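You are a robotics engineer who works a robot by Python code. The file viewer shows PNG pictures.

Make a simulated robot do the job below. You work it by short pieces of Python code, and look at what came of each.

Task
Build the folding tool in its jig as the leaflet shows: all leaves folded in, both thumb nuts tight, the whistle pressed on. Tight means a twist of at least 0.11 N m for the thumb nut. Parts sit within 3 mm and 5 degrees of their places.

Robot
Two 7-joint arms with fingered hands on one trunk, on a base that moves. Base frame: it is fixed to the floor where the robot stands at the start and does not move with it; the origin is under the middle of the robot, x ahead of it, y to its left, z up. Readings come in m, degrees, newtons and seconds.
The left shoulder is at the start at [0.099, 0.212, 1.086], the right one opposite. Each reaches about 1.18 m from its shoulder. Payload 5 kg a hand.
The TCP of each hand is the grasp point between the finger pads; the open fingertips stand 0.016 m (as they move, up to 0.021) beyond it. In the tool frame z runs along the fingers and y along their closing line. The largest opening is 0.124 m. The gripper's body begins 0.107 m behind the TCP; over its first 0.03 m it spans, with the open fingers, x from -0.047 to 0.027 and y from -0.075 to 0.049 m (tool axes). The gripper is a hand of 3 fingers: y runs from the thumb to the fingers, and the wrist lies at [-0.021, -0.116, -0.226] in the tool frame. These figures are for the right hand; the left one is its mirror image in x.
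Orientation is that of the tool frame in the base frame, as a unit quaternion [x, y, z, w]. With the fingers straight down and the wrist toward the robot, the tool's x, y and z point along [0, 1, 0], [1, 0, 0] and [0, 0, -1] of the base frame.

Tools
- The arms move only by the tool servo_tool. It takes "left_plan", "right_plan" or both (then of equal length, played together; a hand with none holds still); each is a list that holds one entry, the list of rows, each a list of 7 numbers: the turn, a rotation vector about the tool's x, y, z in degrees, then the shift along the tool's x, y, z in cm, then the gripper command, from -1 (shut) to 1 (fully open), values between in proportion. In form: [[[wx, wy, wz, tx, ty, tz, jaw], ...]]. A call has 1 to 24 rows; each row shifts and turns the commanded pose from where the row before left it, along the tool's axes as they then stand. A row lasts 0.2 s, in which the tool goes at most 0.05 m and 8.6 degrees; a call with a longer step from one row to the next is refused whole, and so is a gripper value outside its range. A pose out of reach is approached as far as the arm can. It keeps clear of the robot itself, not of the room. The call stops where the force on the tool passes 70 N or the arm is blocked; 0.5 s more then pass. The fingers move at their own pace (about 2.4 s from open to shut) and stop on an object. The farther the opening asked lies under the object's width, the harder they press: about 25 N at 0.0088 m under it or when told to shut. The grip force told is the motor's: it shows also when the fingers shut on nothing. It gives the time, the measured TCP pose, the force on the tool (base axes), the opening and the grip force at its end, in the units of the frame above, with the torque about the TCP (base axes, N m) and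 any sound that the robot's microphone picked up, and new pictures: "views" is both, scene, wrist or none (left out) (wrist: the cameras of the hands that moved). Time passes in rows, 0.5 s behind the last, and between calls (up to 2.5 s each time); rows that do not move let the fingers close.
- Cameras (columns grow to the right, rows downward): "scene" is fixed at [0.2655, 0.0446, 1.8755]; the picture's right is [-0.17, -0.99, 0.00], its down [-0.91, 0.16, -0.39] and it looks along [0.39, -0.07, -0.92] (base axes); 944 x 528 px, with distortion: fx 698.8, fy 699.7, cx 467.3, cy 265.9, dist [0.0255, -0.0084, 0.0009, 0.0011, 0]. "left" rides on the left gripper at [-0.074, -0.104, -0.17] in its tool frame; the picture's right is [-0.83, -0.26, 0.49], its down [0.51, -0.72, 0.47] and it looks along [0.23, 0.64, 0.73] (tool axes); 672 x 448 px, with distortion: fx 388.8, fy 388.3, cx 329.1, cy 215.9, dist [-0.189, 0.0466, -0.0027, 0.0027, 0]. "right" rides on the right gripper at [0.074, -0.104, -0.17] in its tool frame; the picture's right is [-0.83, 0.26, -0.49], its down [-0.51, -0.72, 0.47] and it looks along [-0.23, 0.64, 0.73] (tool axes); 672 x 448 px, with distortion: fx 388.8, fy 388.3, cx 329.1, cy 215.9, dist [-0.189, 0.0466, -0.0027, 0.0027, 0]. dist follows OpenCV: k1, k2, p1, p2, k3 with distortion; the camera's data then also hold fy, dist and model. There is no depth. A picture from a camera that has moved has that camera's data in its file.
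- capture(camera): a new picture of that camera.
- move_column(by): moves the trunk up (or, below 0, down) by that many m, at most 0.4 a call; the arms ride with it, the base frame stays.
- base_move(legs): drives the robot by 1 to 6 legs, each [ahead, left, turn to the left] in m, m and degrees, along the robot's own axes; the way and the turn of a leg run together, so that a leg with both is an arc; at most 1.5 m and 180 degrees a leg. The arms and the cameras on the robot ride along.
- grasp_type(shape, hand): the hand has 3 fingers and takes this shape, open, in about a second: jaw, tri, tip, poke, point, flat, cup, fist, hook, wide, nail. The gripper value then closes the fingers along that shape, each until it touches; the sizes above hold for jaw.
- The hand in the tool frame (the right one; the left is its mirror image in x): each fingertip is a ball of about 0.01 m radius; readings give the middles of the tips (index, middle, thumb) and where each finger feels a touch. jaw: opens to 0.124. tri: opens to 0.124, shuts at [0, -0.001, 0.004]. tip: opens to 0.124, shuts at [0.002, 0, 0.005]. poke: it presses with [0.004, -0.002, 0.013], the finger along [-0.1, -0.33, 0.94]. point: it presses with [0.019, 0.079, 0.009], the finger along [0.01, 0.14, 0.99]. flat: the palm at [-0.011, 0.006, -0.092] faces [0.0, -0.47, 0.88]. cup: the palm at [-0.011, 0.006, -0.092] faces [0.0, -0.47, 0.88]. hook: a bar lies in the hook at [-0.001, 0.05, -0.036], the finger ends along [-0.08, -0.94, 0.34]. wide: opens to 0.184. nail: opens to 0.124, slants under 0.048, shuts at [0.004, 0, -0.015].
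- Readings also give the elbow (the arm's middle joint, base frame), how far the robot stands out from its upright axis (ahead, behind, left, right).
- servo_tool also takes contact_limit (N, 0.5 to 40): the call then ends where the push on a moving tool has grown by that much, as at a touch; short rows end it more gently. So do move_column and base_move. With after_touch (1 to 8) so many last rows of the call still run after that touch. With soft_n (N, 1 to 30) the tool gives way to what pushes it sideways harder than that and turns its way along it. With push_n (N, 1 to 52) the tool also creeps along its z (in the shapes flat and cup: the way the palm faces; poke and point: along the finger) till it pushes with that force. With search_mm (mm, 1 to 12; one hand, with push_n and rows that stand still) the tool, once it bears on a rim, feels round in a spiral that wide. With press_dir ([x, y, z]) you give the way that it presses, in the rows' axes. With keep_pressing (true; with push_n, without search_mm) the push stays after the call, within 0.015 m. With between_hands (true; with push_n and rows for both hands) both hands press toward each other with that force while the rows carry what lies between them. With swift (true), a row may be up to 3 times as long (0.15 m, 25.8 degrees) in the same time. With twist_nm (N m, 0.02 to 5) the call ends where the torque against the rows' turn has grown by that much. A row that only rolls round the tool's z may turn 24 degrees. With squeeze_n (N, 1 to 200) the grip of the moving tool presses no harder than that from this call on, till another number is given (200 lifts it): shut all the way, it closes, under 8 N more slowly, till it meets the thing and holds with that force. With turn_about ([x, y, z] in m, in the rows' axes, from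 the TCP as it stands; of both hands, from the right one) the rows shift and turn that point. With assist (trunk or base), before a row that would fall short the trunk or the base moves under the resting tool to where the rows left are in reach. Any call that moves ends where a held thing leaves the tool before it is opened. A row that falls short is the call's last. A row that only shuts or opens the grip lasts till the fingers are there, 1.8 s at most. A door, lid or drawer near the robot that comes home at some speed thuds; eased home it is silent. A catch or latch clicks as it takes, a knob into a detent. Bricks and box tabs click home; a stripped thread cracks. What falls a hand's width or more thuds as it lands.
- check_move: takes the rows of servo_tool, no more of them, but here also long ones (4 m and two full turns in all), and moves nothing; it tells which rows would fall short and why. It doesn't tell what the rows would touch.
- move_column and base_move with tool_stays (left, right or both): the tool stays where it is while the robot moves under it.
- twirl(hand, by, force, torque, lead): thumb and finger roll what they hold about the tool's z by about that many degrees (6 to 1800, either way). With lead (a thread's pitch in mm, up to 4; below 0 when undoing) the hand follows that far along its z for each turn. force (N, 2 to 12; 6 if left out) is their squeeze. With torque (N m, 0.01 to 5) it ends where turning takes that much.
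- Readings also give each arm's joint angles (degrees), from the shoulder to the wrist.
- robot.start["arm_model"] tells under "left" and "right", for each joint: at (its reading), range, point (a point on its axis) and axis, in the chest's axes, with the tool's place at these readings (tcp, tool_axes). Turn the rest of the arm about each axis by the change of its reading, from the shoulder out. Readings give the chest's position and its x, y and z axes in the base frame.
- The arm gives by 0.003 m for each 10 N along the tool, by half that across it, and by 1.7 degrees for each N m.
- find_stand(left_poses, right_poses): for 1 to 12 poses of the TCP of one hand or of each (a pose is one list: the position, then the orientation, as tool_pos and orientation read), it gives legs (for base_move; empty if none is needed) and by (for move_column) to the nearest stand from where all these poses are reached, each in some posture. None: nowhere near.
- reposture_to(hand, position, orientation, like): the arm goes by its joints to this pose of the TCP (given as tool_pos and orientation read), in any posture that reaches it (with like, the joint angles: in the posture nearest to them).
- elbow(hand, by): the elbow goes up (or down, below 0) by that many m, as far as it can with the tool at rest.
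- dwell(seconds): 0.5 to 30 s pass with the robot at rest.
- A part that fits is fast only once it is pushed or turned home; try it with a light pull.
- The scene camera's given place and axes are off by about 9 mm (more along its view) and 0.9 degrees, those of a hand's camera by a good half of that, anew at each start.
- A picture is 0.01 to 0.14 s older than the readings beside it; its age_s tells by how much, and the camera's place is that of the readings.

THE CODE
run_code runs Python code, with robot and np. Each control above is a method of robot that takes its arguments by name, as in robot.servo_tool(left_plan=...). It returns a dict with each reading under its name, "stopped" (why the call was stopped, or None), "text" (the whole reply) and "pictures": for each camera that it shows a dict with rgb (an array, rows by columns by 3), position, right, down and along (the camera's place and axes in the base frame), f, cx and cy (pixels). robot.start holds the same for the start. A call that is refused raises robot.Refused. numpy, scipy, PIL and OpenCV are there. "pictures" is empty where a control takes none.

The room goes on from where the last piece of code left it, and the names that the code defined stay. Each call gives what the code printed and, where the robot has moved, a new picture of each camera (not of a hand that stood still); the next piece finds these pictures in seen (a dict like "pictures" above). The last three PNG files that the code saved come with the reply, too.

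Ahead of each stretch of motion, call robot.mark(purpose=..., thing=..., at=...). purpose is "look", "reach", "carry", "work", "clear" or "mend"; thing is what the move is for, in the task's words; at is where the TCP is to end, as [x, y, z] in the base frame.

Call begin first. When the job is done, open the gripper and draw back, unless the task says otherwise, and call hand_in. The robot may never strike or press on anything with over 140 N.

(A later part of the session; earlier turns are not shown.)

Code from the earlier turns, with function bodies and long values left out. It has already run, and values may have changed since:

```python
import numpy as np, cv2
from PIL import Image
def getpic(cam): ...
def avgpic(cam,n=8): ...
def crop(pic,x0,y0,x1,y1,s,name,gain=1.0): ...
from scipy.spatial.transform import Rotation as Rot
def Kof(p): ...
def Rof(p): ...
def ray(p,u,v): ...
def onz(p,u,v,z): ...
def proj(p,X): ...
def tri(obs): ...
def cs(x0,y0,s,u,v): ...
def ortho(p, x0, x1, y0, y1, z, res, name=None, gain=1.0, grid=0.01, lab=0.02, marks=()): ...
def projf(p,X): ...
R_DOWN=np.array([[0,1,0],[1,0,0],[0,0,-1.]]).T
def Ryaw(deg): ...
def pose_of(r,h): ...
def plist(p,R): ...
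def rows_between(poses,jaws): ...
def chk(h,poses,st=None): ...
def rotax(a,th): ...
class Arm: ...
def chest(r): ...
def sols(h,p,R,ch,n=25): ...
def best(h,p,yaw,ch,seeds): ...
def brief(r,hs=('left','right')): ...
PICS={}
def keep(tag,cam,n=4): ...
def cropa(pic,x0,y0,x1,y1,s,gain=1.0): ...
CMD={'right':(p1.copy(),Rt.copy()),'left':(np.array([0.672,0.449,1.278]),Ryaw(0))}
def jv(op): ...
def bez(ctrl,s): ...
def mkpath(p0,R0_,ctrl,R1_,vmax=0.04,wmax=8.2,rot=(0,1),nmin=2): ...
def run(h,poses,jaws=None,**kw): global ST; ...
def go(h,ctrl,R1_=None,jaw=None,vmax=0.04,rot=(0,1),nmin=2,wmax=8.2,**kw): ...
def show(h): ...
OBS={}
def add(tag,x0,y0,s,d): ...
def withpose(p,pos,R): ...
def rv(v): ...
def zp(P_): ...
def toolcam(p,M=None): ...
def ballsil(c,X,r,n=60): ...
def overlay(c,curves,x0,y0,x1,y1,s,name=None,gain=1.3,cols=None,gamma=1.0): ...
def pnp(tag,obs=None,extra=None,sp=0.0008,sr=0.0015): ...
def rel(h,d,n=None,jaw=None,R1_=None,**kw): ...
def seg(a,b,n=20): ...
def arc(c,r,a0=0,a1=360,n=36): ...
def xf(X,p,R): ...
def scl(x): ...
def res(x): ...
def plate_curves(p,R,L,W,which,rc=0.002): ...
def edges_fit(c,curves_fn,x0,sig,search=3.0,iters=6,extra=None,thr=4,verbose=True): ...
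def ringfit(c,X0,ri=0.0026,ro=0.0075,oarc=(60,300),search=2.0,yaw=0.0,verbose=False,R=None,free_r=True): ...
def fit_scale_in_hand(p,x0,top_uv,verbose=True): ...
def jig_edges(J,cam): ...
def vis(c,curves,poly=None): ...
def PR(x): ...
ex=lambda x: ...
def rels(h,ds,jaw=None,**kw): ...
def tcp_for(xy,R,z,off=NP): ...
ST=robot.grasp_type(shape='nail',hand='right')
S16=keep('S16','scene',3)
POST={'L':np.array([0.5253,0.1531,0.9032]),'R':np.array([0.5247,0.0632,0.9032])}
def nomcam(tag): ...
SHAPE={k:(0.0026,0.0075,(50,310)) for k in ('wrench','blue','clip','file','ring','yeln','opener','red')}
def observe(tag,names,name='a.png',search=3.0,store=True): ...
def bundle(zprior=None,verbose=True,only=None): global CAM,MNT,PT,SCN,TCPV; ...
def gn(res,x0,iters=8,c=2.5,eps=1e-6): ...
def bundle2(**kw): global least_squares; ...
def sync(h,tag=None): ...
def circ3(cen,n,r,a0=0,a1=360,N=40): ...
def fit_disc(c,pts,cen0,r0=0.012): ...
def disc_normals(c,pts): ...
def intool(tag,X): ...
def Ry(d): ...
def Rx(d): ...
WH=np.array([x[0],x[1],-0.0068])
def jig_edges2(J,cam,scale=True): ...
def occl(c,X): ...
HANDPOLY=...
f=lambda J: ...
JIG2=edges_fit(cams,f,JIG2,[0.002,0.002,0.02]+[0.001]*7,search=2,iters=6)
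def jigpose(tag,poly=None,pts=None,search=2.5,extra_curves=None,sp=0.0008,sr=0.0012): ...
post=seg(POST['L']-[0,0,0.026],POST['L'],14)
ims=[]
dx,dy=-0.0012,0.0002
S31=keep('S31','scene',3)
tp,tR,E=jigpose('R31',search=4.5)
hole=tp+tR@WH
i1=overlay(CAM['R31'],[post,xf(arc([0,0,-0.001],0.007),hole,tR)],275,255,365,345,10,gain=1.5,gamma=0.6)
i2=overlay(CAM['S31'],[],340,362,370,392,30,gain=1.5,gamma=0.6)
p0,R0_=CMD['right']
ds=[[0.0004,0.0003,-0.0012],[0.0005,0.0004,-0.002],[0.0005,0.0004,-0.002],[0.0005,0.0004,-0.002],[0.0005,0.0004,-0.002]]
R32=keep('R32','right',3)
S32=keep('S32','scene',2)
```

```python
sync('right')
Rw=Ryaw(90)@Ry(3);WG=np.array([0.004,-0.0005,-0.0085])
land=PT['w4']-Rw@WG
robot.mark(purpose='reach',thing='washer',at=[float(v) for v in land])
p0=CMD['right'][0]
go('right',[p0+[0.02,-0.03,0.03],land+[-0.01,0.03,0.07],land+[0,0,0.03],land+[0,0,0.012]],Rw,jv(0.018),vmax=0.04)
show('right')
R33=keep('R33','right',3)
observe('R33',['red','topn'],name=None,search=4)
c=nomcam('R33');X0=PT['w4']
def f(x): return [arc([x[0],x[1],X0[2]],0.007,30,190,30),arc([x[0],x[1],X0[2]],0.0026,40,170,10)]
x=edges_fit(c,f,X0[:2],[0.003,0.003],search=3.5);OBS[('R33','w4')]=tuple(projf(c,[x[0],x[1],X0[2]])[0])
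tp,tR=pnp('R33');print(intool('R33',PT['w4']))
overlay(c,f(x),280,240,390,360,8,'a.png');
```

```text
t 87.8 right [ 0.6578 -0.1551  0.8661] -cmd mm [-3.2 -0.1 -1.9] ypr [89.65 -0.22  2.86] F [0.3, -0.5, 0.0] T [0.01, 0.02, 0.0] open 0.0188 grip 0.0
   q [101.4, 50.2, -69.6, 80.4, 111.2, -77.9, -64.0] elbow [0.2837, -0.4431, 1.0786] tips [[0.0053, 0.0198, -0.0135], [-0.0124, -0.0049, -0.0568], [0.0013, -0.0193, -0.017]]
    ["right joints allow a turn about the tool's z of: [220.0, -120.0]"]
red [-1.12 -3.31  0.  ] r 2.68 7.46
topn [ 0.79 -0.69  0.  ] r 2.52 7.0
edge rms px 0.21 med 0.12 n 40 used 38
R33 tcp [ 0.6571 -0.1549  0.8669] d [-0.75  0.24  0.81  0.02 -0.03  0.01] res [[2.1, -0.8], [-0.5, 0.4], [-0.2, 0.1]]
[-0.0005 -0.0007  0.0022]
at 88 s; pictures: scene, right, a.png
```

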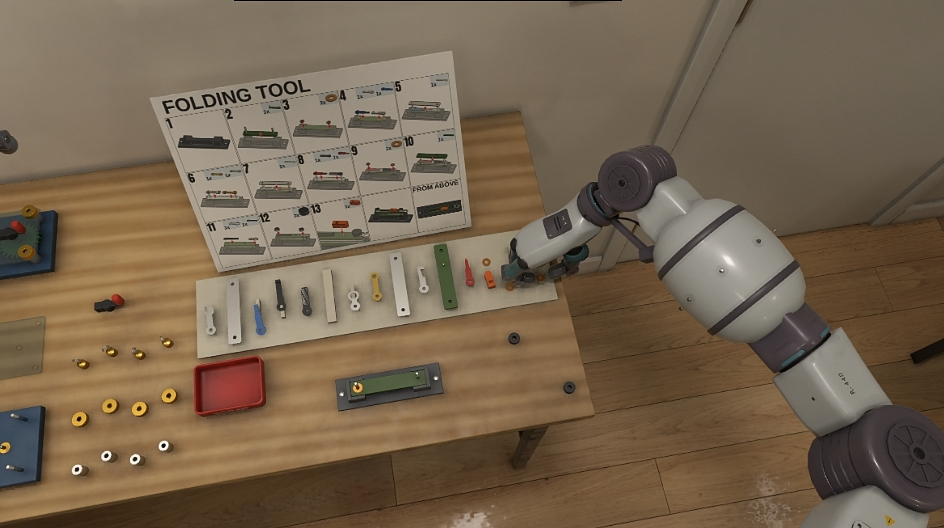

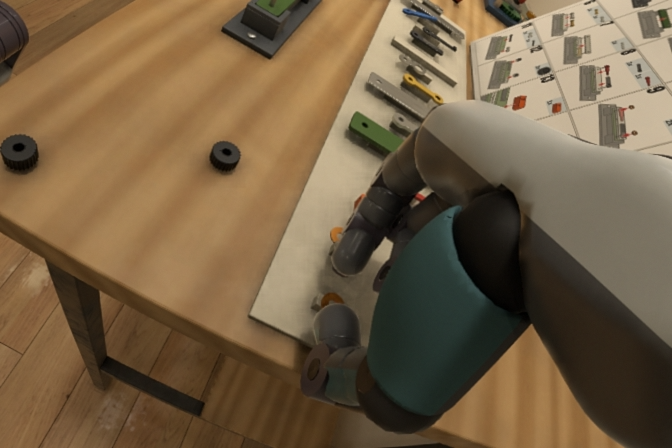

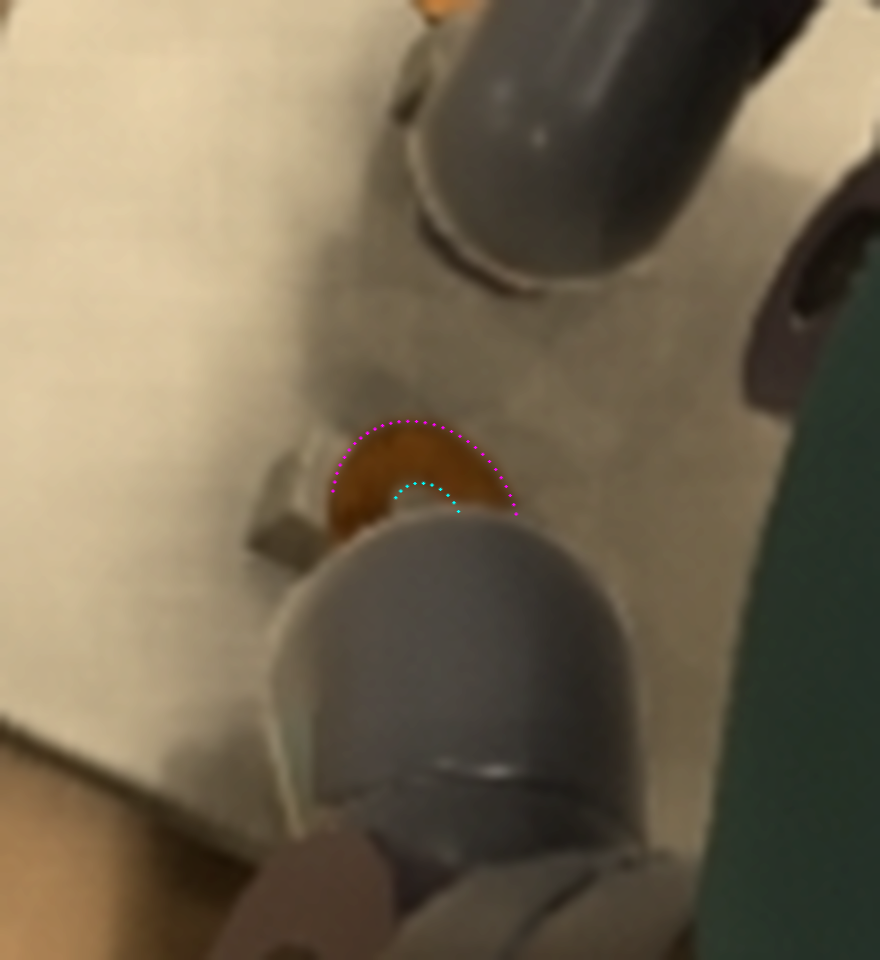

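```python
del OBS[('R33','red')]
MATC=dict(mNL=None)
def mat_edges(c):
    NL,NR,FL,FR=[np.r_[PT[k][:2],0.8551] for k in ('mNL','mNR','mFL','mFR')]
    E=[]
    # top edges (on sides facing the camera the top edge borders the dark side face, still the strongest edge)
    for a,b,n in ((NL,NR,140),(FL,FR,140),(NR,FR,40),(NL,FL,40)): E.append(seg(a,b,n)[1:-1])
    return E
def locate(tag,names=(),mat=(0,),jig=True,search=4.0,poly=None,pts=None,sp=0.0008,sr=0.0012,show_=None):
    p=PICS[tag];m=MNT[p['cam']]
    def mk(x):
        tp=p['tp']+x[:3];tR=rv(x[3:])@p['tR'];return withpose(p,tp+tR@m[0],tR@m[1]),tp,tR
    c0=mk(np.zeros(6))[0];pl=HANDPOLY[p['cam']]+(poly or [])
    E=[];ms=[]
    if jig:
        E=jig_edges2(JIG2,c0);ms=[k&~occl(c0,X) for k,X in zip(vis(c0,E,pl),E)]
    E2=[mat_edges(c0)[i] for i in mat]
    for k in names:
        ri,ro,oa=SHAPE[k];E2.append(arc(PT[k],ri+0.0001,n=16))
        if ro: E2.append(arc(PT[k],ro,oa[0],oa[1],24))
    E=E+E2;ms=ms+vis(c0,E2,pl)
    EE=[]
    for X,k in zip(E,ms):
        k=k&(np.linalg.norm(X-c0['position'],axis=1)<0.36)
        idx=np.where(k)[0]
        for s_ in np.split(idx,np.where(np.diff(idx)>1)[0]+1):
            if len(s_)>2: EE.append(X[s_])
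    def back(X,x):
        c=mk(x)[0];return ((X-c['position'])@Rof(c))@Rof(c0).T+c0['position']
    L=np.cumsum([0]+[len(X) for X in EE]);ALL=np.vstack(EE)
    def f(x):
        Y=back(ALL,x);return [Y[a:b] for a,b in zip(L[:-1],L[1:])]
    ex=(lambda x:((projf(mk(x)[0],np.array([PT[k] for k in pts]))-np.array(list(pts.values())))/0.15).ravel()) if pts else None
    x=edges_fit(c0,f,np.zeros(6),[sp]*3+[sr]*3,search=search,iters=7,extra=ex)
    CAM[tag],tp,tR=mk(x);TCPV[tag]=(tp,tR)
    print(tag,'tcp',tp,'d',np.round(x*[1000,1000,1000,57.3,57.3,57.3],2))
    if show_: overlay(CAM[tag],EE,0,0,672,448,2.5,show_,gain=1.2,cols=[(255,0,255)]*len(EE))
    return tp,tR,EE
def syncR(h):
    CMD[h]=(CMD[h][0],pose_of(ST,h)[1])
tp,tR,E=locate('R33',['topn'],mat=(0,2),pts={'w4':OBS[('R33','w4')]})
print(intool('R33',PT['w4']))
CMD['right']=(tp.copy(),tR.copy())
land=PT['w4']-tR@WG;d=land-tp;print(d)
rels('right',[d*[0.4,0.4,0.08],d*[0.85,0.85,0.3],d*[1,1,0.62],d*[1,1,0.9],d],jv(0.016))
R34=keep('R34','right',3)
c=nomcam('R34')
x=edges_fit(c,f,X0[:2],[0.003,0.003],search=3.5)
tp,tR,E=locate('R34',['topn'],mat=(0,2),pts={'w4':projf(c,[x[0],x[1],X0[2]])[0]});print(intool('R34',PT['w4']))
overlay(c,f(x),280,240,390,360,8,'a.png');
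```

```text
edge rms px 0.32 med 0.28 n 136 used 135
R33 tcp [ 0.6577 -0.1545  0.8659] d [-0.12  0.64 -0.23  0.12  0.02  0.06]
[ 0.0002 -0.0011  0.0012]
[ 0.0033 -0.0005 -0.0099]
edge rms px 0.21 med 0.16 n 40 used 39
edge rms px 0.32 med 0.26 n 128 used 127
R34 tcp [ 0.6625 -0.1545  0.8564] d [ 0.02  0.97  0.05  0.16  0.03 -0.  ]
[ 0.0055 -0.001  -0.0081]
at 89 s; pictures: scene, right, a.png
```

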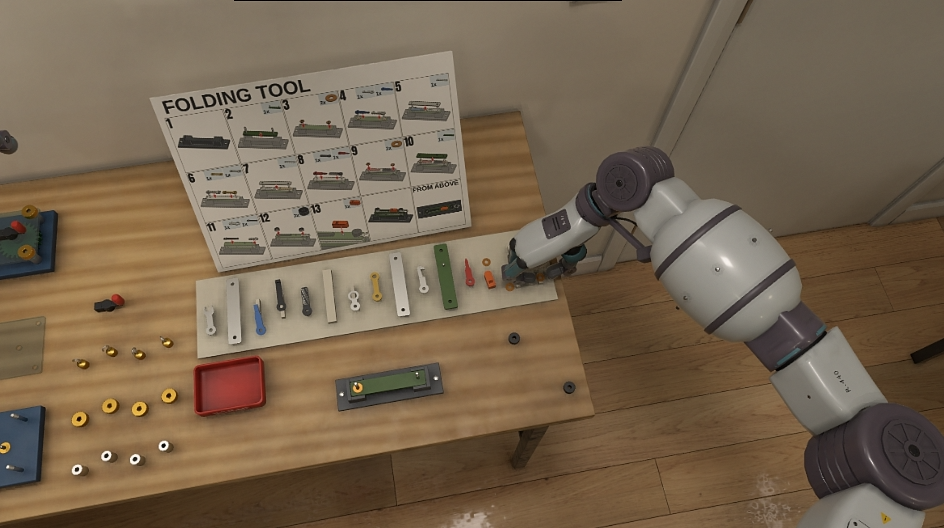

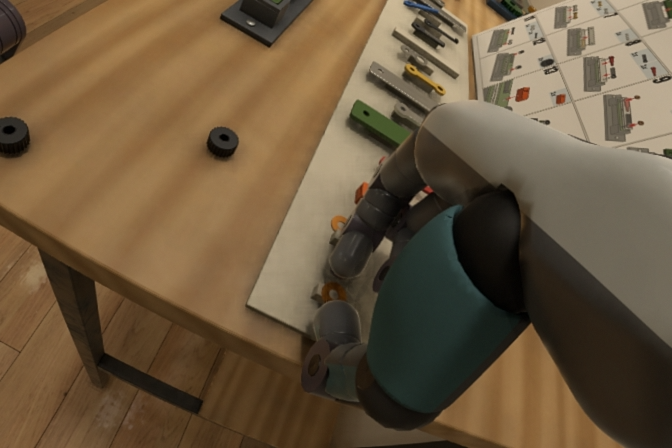

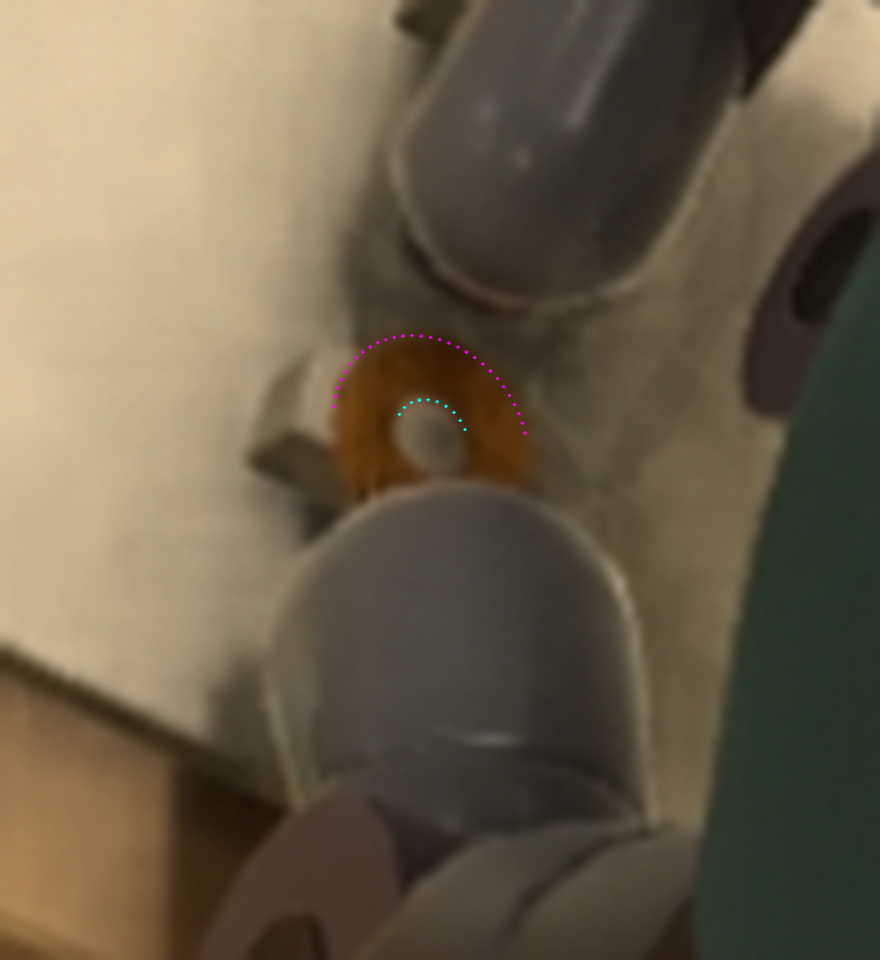

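```python
rels('right',[[-0.0006,-0.0002,-0.0002]]*2,jv(0.016))
rels('right',[[0,0,0]]*2,-1,squeeze_n=5)
show('right')
robot.mark(purpose='carry',thing='washer',at=[0.529,0.065,0.89])
if ST['right_opening']>0.002:
    rels('right',[[0,0,0.001],[0,0,0.003],[0,0,0.007],[0,0,0.014],[0,0,0.019]])
    show('right')
R35=keep('R35','right',4)
def fit_washer(p,z=-0.0078,x0=(0.0042,-0.0019),name='a.png'):
    c=toolcam(p)
    def f(x): return [arc([x[0],x[1],z],0.007,-8,66,16),arc([x[0],x[1],z],0.007,116,130,3)]
    x=edges_fit(c,f,x0,[0.001,0.0006],search=3);print('washer',x)
    overlay(c,f(x)+[arc([x[0],x[1],z],0.0026)],300,260,370,320,14,name,gain=1.6,gamma=0.7)
    return np.array([x[0],x[1],z+0.001])
WH=fit_washer(R35)
```

```text
t 91.2 right [ 0.662  -0.1566  0.8562] -cmd mm [ 1.6 -1.4  0.4] ypr [89.77 -0.11  2.86] F [0.8, 1.7, 0.5] T [0.01, 0.05, 0.01] open 0.0038 grip 4.7
   q [101.1, 49.8, -70.4, 79.4, 111.2, -77.2, -65.1] elbow [0.2857, -0.4414, 1.0781] tips [[0.0061, 0.0108, -0.0145], [-0.0128, -0.0051, -0.0647], [0.0026, -0.0133, -0.0169]]
    ['left_mean force: [-0.06, 0.04, 0.02]', 'right_mean force: [0.09, 0.6, 0.72]', 'right_touch: [[0.0023, 0.0048, -0.0076], -, [0.005, -0.0066, -0.0067]]', "right joints allow a turn about the tool's z of: [220.0, -120.0]"]
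t 92.7 right [ 0.6614 -0.1574  0.8734] -cmd mm [ 1.  -2.2 -1.4] ypr [89.77 -0.11  2.86] F [-0.2, -0.4, 0.1] T [-0.01, 0.01, 0.01] open 0.0033 grip 5.0
   q [101.9, 50.0, -69.7, 79.9, 111.3, -78.3, -64.1] elbow [0.282, -0.4456, 1.085] tips [[0.0061, 0.0108, -0.0145], [-0.0126, -0.004, -0.0677], [0.0031, -0.0137, -0.0158]]
    ['right_touch: [[0.0018, 0.005, -0.0076], -, [0.0045, -0.0084, -0.0068]]', "right joints allow a turn about the tool's z of: [220.0, -120.0]"]
edge rms px 0.27 med 0.17 n 19 used 17
washer [ 0.0036 -0.0019]
at 93 s; pictures: scene, right, a.png
```

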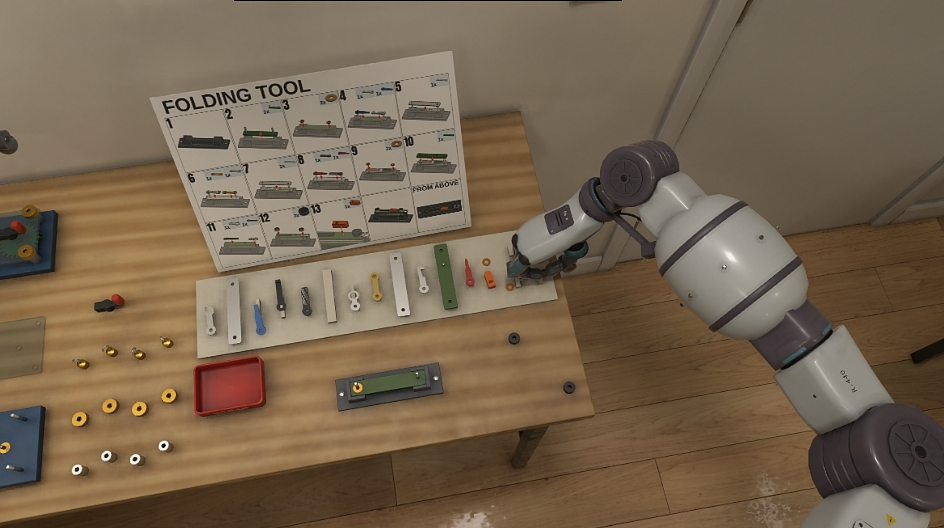

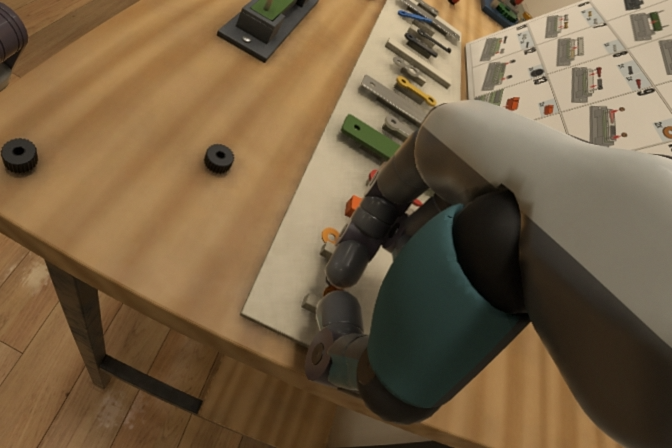

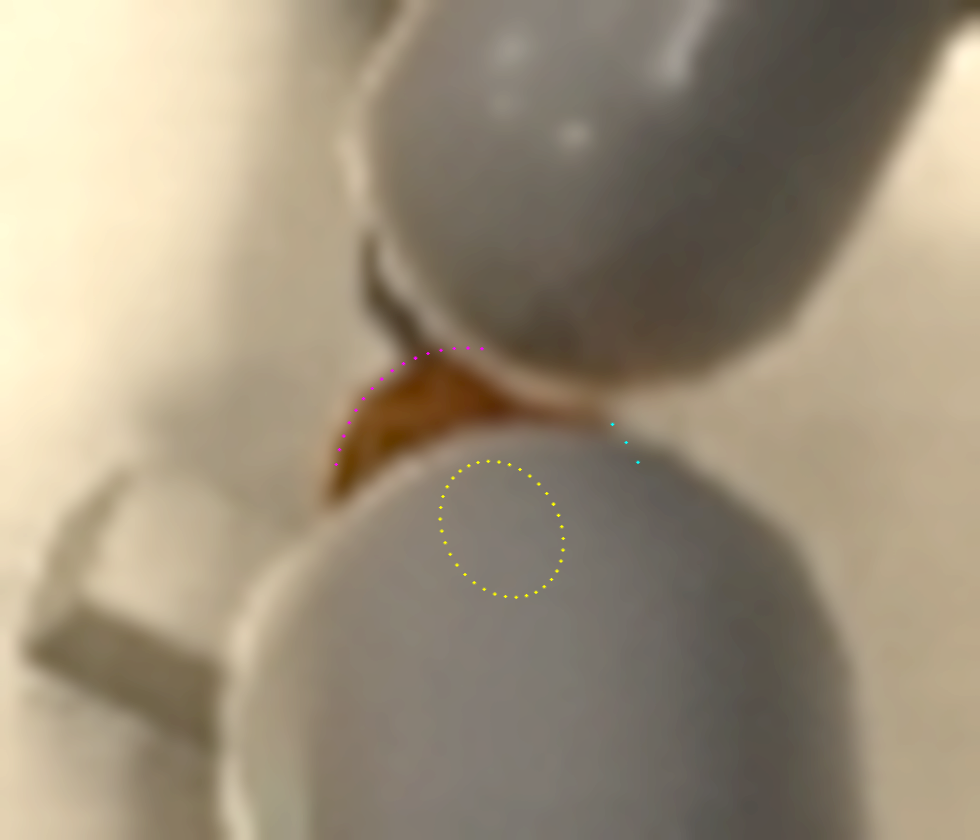

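```python
def blob(p,uv,r=3):
    u,v=np.round(uv).astype(int);a=p['rgb'][v-r:v+r+1,u-r:u+r+1,2].astype(float)
    w=np.clip(a-0.55*a.max()-0.45*np.median(a),0,None);yy,xx=np.mgrid[-r:r+1,-r:r+1]
    return np.array([u+(w*xx).sum()/w.sum(),v+(w*yy).sum()/w.sum()])
POST0={k:v.copy() for k,v in POST.items()}
def post_shift(p,keys='LR'):
    c=withpose(p,*SCN);c0=withpose(S16,*SCN)
    for k in keys:
        uv=projf(c,POST0[k])[0]
        d=onz(c,*blob(p,uv),POST0[k][2])-onz(c0,*blob(S16,uv),POST0[k][2]);print(k,'shift mm',np.round(d*1000,2))
        POST[k]=POST0[k]+d
S35=keep('S35','scene',3);post_shift(S35)
tp,tR,E=locate('R35',['topn'],mat=(0,2));CMD['right']=(tp.copy(),tR.copy())
WH=np.array([0.0035,-0.0018,-0.0068])
hov=POST['R']+[0,0,0.0035]-Rw@WH
go('right',[tp+[-0.02,0.02,0.05],hov+[0.02,-0.04,0.055],hov+[0,0,0.03],hov],Rw,vmax=0.035)
show('right')
def check_hole(tag,key,hole_t,r=0.007,name='a.png',sbox=None):
    global E
    p=keep(tag,'right' if tag[0]=='R' else 'left',3);s=keep('S'+tag,'scene',2);CAM['S'+tag]=withpose(s,*SCN)
    tp,tR,E=locate(tag,mat=(),search=4.5)
    hole=tp+tR@hole_t;d=POST[key]-hole;print('post - hole mm',np.round(d*1000,2))
    post=seg(POST[key]-[0,0,0.026],POST[key],14)
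    u,v=np.round(projf(CAM[tag],hole)[0]).astype(int)
    i1=overlay(CAM[tag],E+[post,xf(arc([0,0,-0.001],r),hole,tR)],u-70,v-50,u+40,v+80,7,gain=1.5,gamma=0.65,cols=[(0,255,255)]*len(E)+[(255,0,255),(0,255,0)])
    u,v=np.round(projf(CAM['S'+tag],hole)[0]).astype(int)
    i2=overlay(CAM['S'+tag],[post,xf(arc([0,0,-0.001],r),hole,tR)],u-17,v-17,u+18,v+18,26,gain=1.5,gamma=0.65)
    Image.fromarray(np.hstack([i1,i2])).save(name);return d
d=check_hole('R36','R',WH)
```

```text
L shift mm [ 0.12 -0.05  0.  ]
R shift mm [-0.   -0.01  0.  ]
edge rms px 0.20 med 0.10 n 127 used 127
R35 tcp [ 0.6611 -0.157   0.8741] d [-0.28  0.39  0.66  0.01  0.01  0.01]
t 95.8 right [0.5269 0.0643 0.9009] -cmd mm [-1.5 -0.6  2. ] ypr [90.11 -0.12  2.86] F [0.6, 0.8, -0.7] T [0.06, 0.01, 0.0] open 0.0033 grip 5.2
   q [103.3, 45.4, -74.2, 108.1, 100.6, -65.7, -32.4] elbow [0.315, -0.4176, 1.0797] tips [[0.0061, 0.0108, -0.0145], [-0.0126, -0.004, -0.0677], [0.0031, -0.0137, -0.0158]]
    ['right_touch: [[0.0032, 0.0059, -0.0075], -, [0.0052, -0.0087, -0.0074]]', "right joints allow a turn about the tool's z of: [180.0, -150.0]"]
edge rms px 0.12 med 0.08 n 116 used 108
R36 tcp [0.5266 0.0649 0.9006] d [-0.35  0.6  -0.33 -0.03  0.    0.06]
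post - hole mm [ 1.9   0.01 -5.13]
at 96 s; pictures: scene, right, a.png
```

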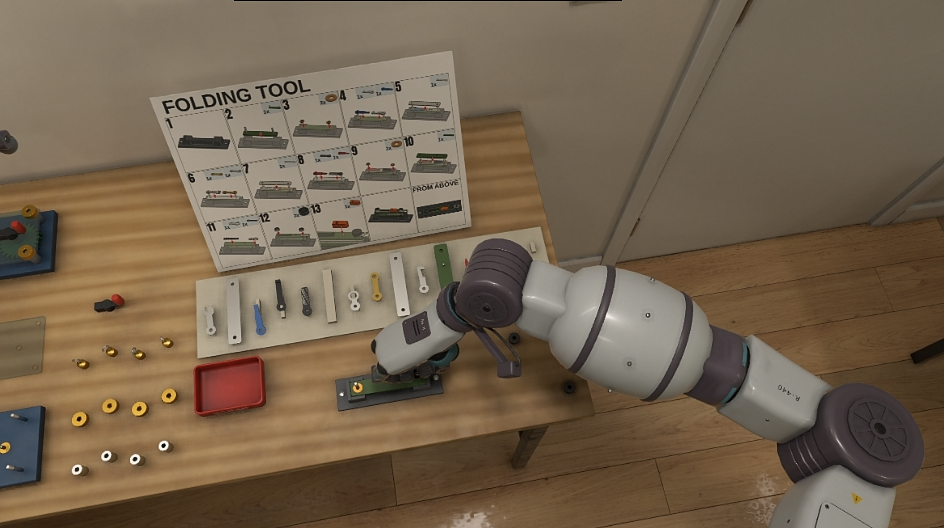

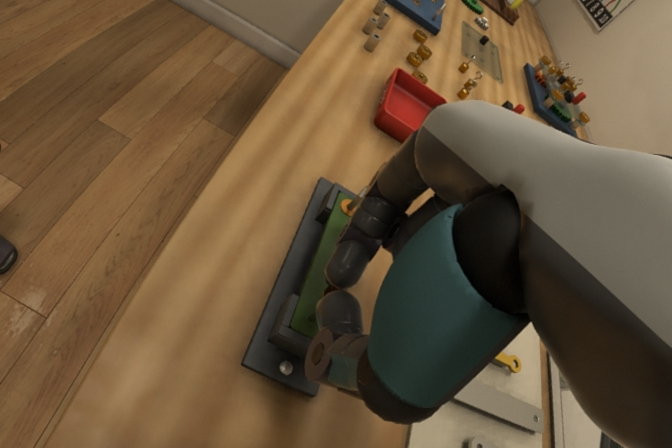

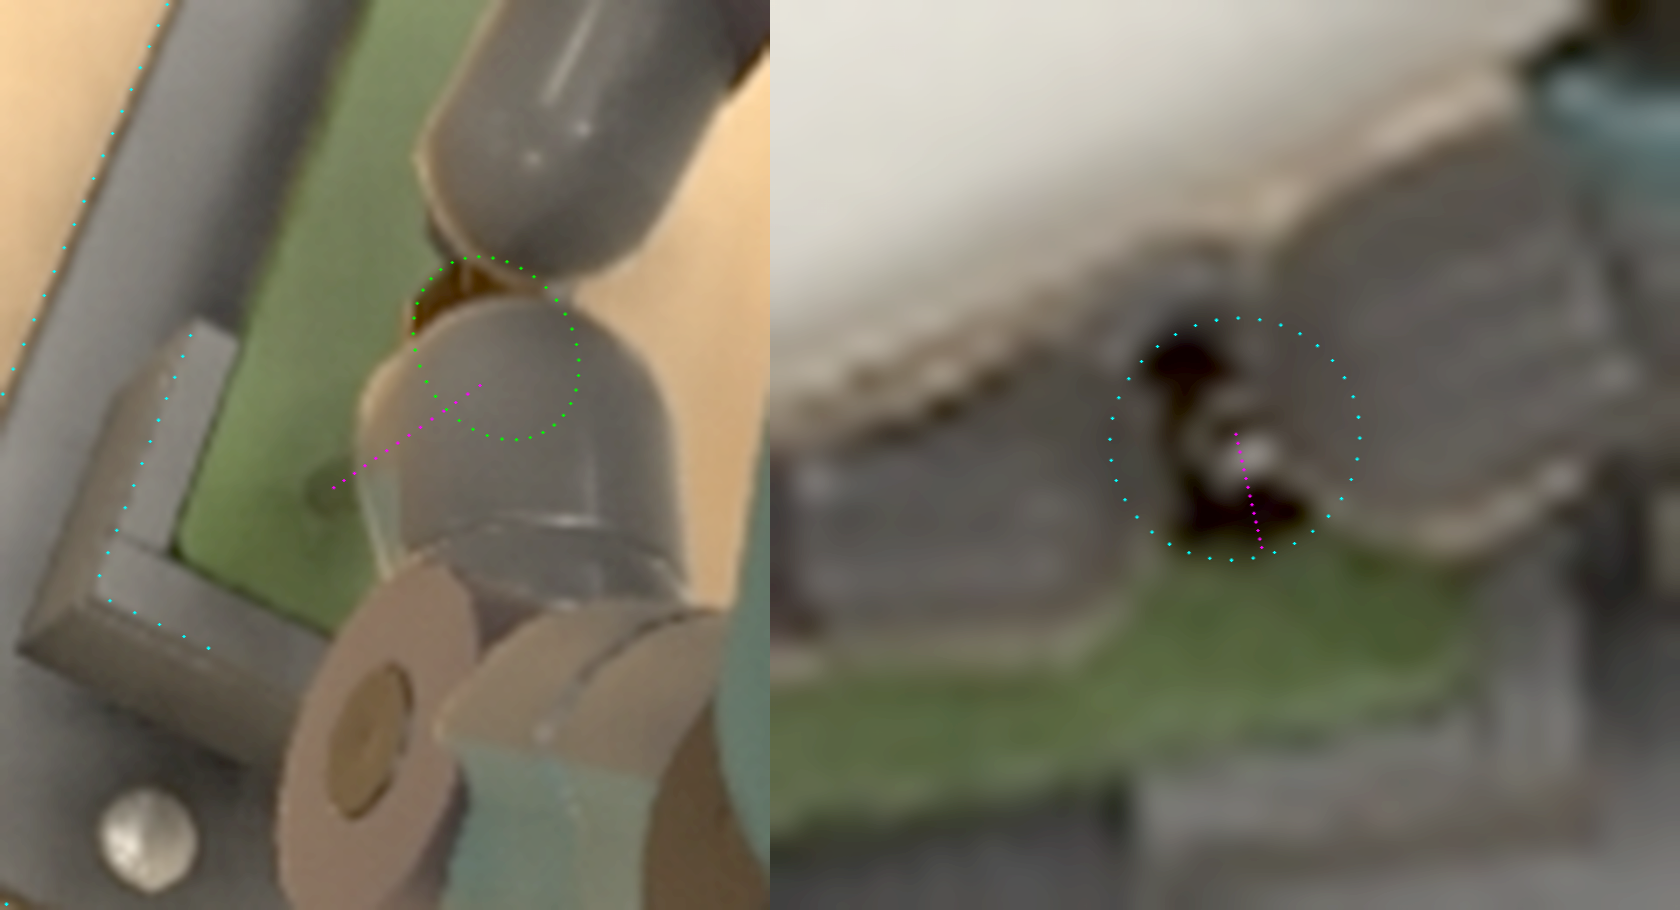

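```python
import inspect
robot.mark(purpose='carry',thing='washer',at=[0.528,0.0649,0.891])
rels('right',[(0.001,0,-0.001),(0.001,0,-0.0025),(0.001,0,-0.004),(0.001,0,-0.0053),(0.001,0,-0.0066),(0.001,0,-0.008),(0.001,0,-0.0092)],contact_limit=2.5)
show('right')
check_hole('R60','R',WH)
```

```text
t 97.6 right [0.529  0.0659 0.8895] -cmd mm [-0.4  1.  -0.2] ypr [90.22 -0.23  2.75] F [0.1, 0.6, 0.6] T [-0.03, -0.01, 0.04] open 0.0032 grip 4.5
   q [102.6, 45.2, -74.3, 107.7, 100.0, -65.3, -32.9] elbow [0.3114, -0.4168, 1.0765] tips [[0.0061, 0.0108, -0.0145], [-0.0126, -0.004, -0.0677], [0.0031, -0.0137, -0.0158]]
    ['right_touch: [[0.0023, 0.0057, -0.0066], -, [0.005, -0.0079, -0.0077]]', "right joints allow a turn about the tool's z of: [180.0, -150.0]"]
edge rms px 0.14 med 0.09 n 114 used 109
R60 tcp [0.5283 0.0657 0.8904] d [-0.75 -0.2   0.93 -0.01  0.03  0.01]
post - hole mm [ 0.2  -0.76  5.02]
at 98 s; pictures: scene, right, a.png
```

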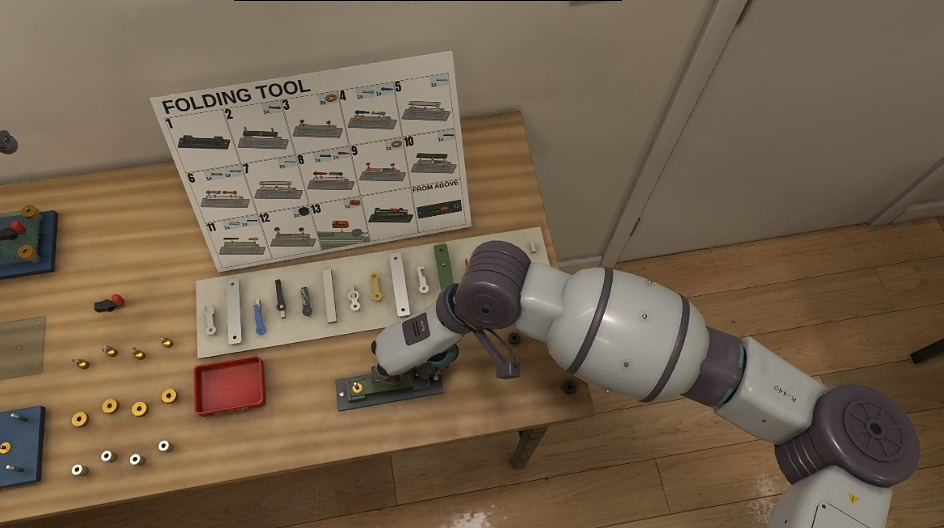

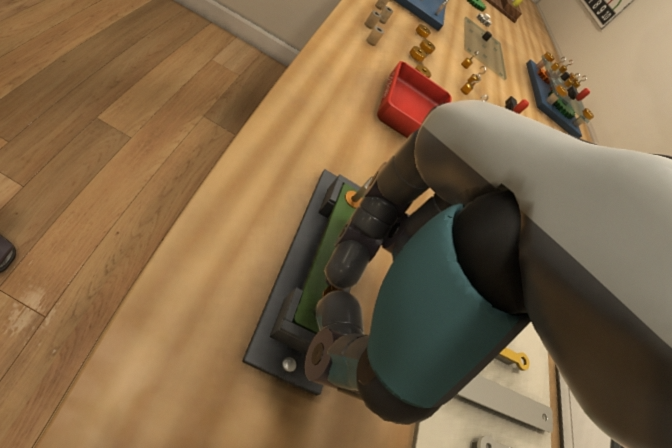

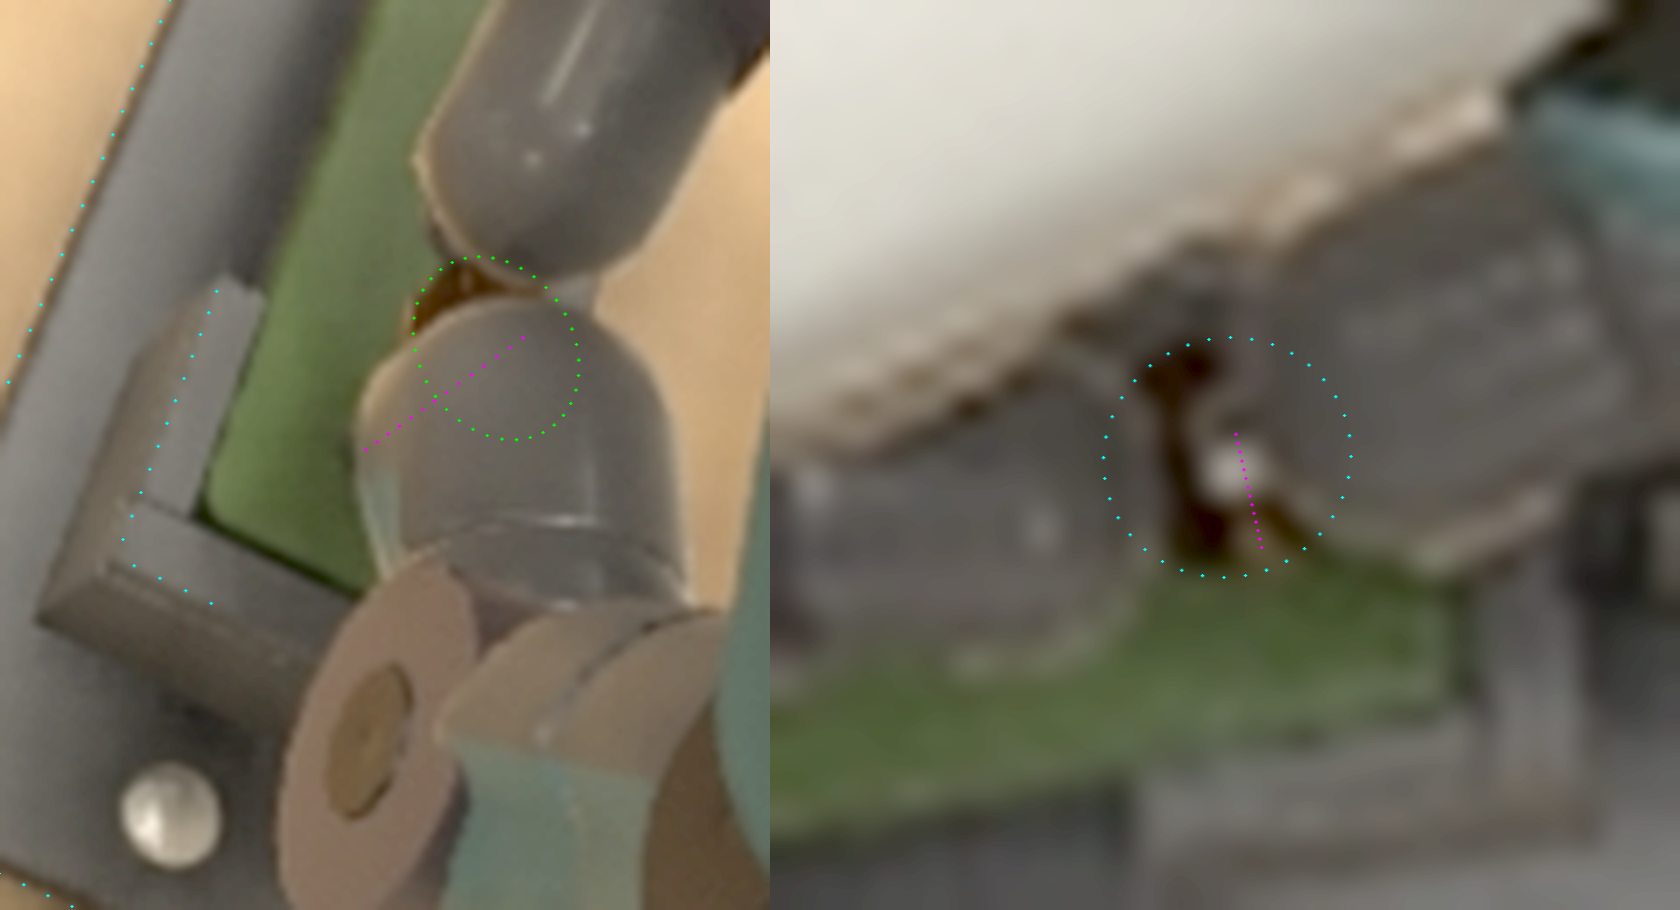

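```python
robot.mark(purpose='clear',thing='washer',at=[0.529,0.0655,0.915])
rels('right',[(0,0,0),(0,0,0),(0,0,0.002),(0,0,0.008),(0,0,0.017),(0,0,0.025)],jaw=jv(0.019))
show('right')
p=keep('R61','right',3);s=keep('SR61','scene',2);CAM['SR61']=withpose(s,*SCN)
tp,tR,E=locate('R61',mat=(),search=4.5)
crop(p,220,140,460,420,4,'a.png',1.3)
crop(s,330,330,470,430,8,'b.png',1.3)
```

```text
t 99.9 right [0.5289 0.064  0.9154] -cmd mm [-0.5 -0.9  0.7] ypr [90.11 -0.23  2.75] F [-0.3, -0.6, 0.1] T [0.03, 0.01, 0.01] open 0.0199 grip 0.2
   q [104.7, 45.4, -74.1, 108.1, 101.6, -66.3, -31.9] elbow [0.3153, -0.417, 1.091] tips [[0.0038, 0.0201, -0.0148], [-0.0131, -0.0044, -0.057], [0.0025, -0.0195, -0.0155]]
    ["right joints allow a turn about the tool's z of: [180.0, -150.0]"]
edge rms px 0.11 med 0.07 n 127 used 120
R61 tcp [0.5281 0.0649 0.9147] d [-0.78  0.86 -0.66 -0.04  0.01  0.08]
at 100 s; pictures: scene, right, a.png, b.png
```

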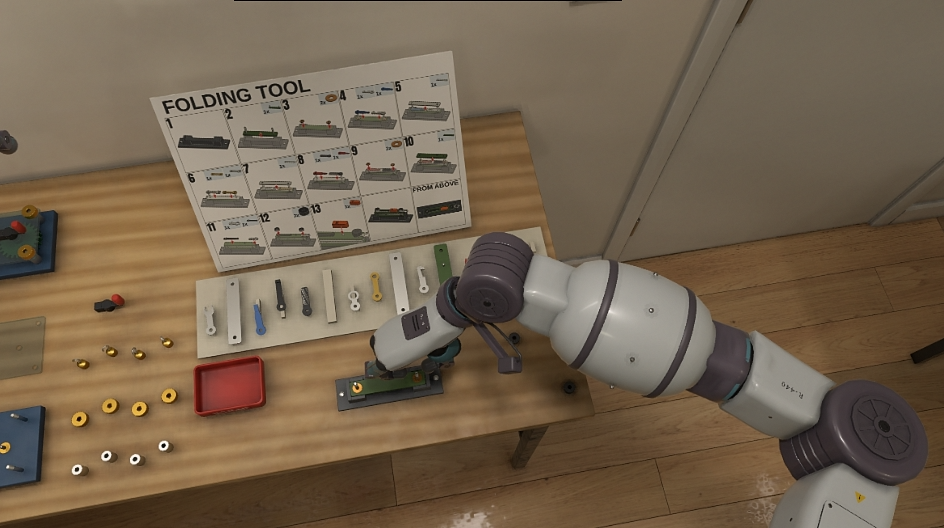

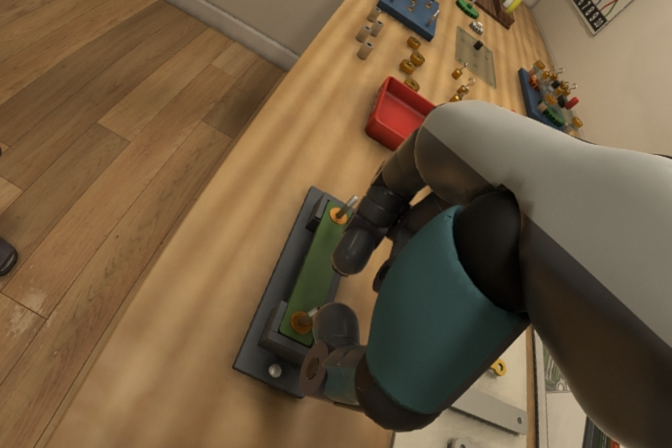

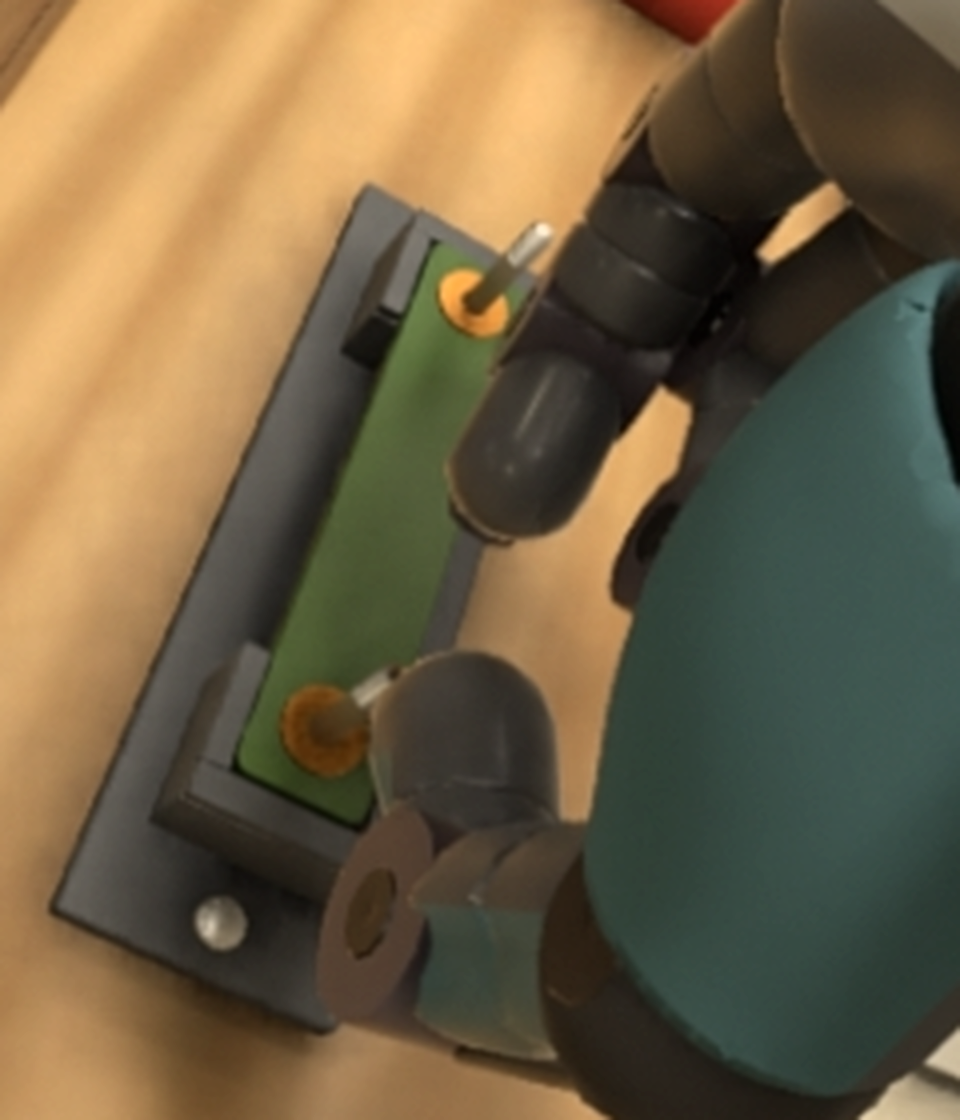

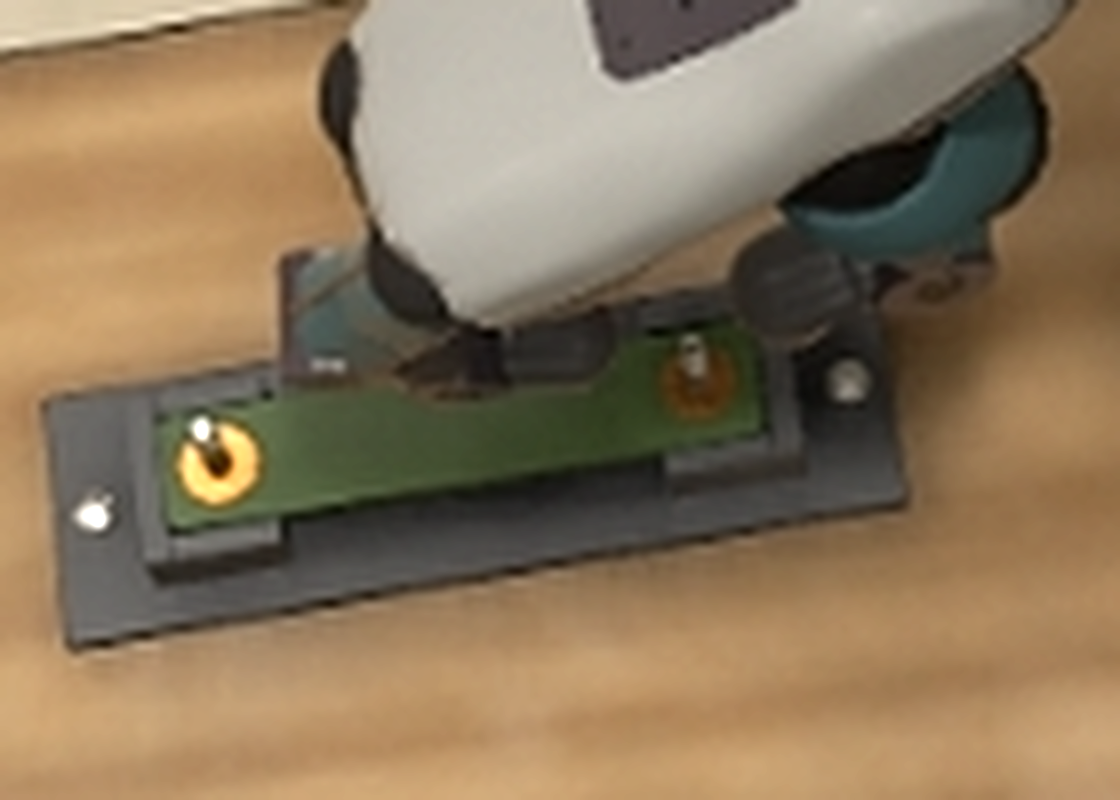

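```python
STACKZ=0.8772
for k in PICS:
    p=PICS[k]
    print(k,p['cam'],np.round(p.get('tp',[0,0,0]),3), 'CAM' if k in CAM else '', np.round(Rot.from_matrix(p['tR']@R_DOWN.T).as_euler('ZYX',degrees=True)) if 'tR' in p else '')
ortho(CAM['SR61'],0.61,0.77,-0.02,0.40,0.865,0.00025,'a.png',gain=1.1)
```

```text
S0 scene [0 0 0] CAM 
L0 left [0.788 0.34  1.179] CAM [0. 0. 0.]
R0 right [ 0.726 -0.378  1.095]  [0. 0. 0.]
L1 left [0.788 0.336 1.278]  [ 0.  0. -0.]
R1 right [ 0.729 -0.378  1.194]  [0. 0. 0.]
S1 scene [0 0 0] CAM 
L2 left [0.672 0.449 1.278]  [0. 0. 0.]
R2 right [ 0.61  -0.267  1.194] CAM [0. 0. 0.]
S2 scene [0 0 0] CAM 
R3 right [0.58  0.049 1.02 ] CAM [10. -0. -0.]
R4 right [0.69  0.194 0.886] CAM [90. -0.  0.]
R5 right [0.689 0.184 0.907] CAM [90. -0.  0.]
S5 scene [0 0 0] CAM 
R6 right [0.692 0.18  0.885] CAM [90. -0.  0.]
R7 right [0.69  0.182 0.875] CAM [90. -0.  0.]
S7 scene [0 0 0] CAM 
R8 right [0.692 0.182 0.9  ] CAM [90. -0.  0.]
S8 scene [0 0 0] CAM 
R9 right [0.643 0.147 0.905] CAM [-1.  0. 23.]
R10 right [0.64  0.154 0.884]  [-1.  0. 23.]
R11 right [0.643 0.169 0.922]  [-0.  0. -0.]
S11 scene [0 0 0] CAM 
R12 right [0.526 0.063 0.921]  [88.  0. -0.]
S12 scene [0 0 0] CAM 
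R13 right [0.528 0.061 0.909]  [90.  0.  0.]
S13 scene [0 0 0] CAM 
R14 right [0.526 0.062 0.901]  [90.  0.  0.]
S14 scene [0 0 0] CAM 
R15 right [0.527 0.063 0.929] CAM [90. -0. -0.]
S15 scene [0 0 0] CAM 
R16 right [ 0.724 -0.078  0.877] CAM [47. -0.  0.]
S16 scene [0 0 0] CAM 
R17 right [ 0.723 -0.077  0.851] CAM [47. -0. -0.]
R18 right [ 0.725 -0.076  0.85 ] CAM [47. -0. -0.]
R19 right [ 0.724 -0.076  0.863] CAM [47. -0. -0.]
R20 right [ 0.712 -0.079  0.858] CAM [41. -0.  7.]
R21 right [ 0.714 -0.078  0.849] CAM [41. -0.  6.]
R22 right [ 0.715 -0.078  0.849]  [41. -0.  7.]
S22 scene [0 0 0] CAM 
R23 right [ 0.715 -0.078  0.849]  [41. -0.  7.]
S23 scene [0 0 0] CAM 
R24 right [ 0.712 -0.078  0.852]  [41. -0.  7.]
S24 scene [0 0 0] CAM 
R25 right [ 0.712 -0.079  0.869] CAM [41. -0.  7.]
R26 right [ 0.715 -0.156  0.872] CAM [90. -0.  3.]
R27 right [ 0.718 -0.156  0.856] CAM [90. -0.  3.]
S27 scene [0 0 0]  
R28 right [ 0.719 -0.156  0.874] CAM [90. -0.  3.]
S28 scene [0 0 0]  
R29 right [0.53  0.156 0.899] CAM [90.  0.  3.]
S29 scene [0 0 0] CAM 
R30 right [0.532 0.153 0.895] CAM [90. -0.  3.]
S30 scene [0 0 0] CAM 
R31 right [0.53  0.154 0.892] CAM [90. -0.  3.]
S31 scene [0 0 0] CAM 
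R32 right [0.533 0.156 0.911]  [90. -0.  3.]
S32 scene [0 0 0]  
R33 right [ 0.658 -0.155  0.866] CAM [90. -0.  3.]
R34 right [ 0.662 -0.156  0.856] CAM [90. -0.  3.]
R35 right [ 0.661 -0.157  0.873] CAM [90. -0.  3.]
S35 scene [0 0 0]  
R36 right [0.527 0.064 0.901] CAM [90. -0.  3.]
SR36 scene [0 0 0] CAM 
R60 right [0.529 0.066 0.89 ] CAM [90. -0.  3.]
SR60 scene [0 0 0] CAM 
R61 right [0.529 0.064 0.915] CAM [90. -0.  3.]
SR61 scene [0 0 0] CAM
at 100 s; pictures: a.png
```

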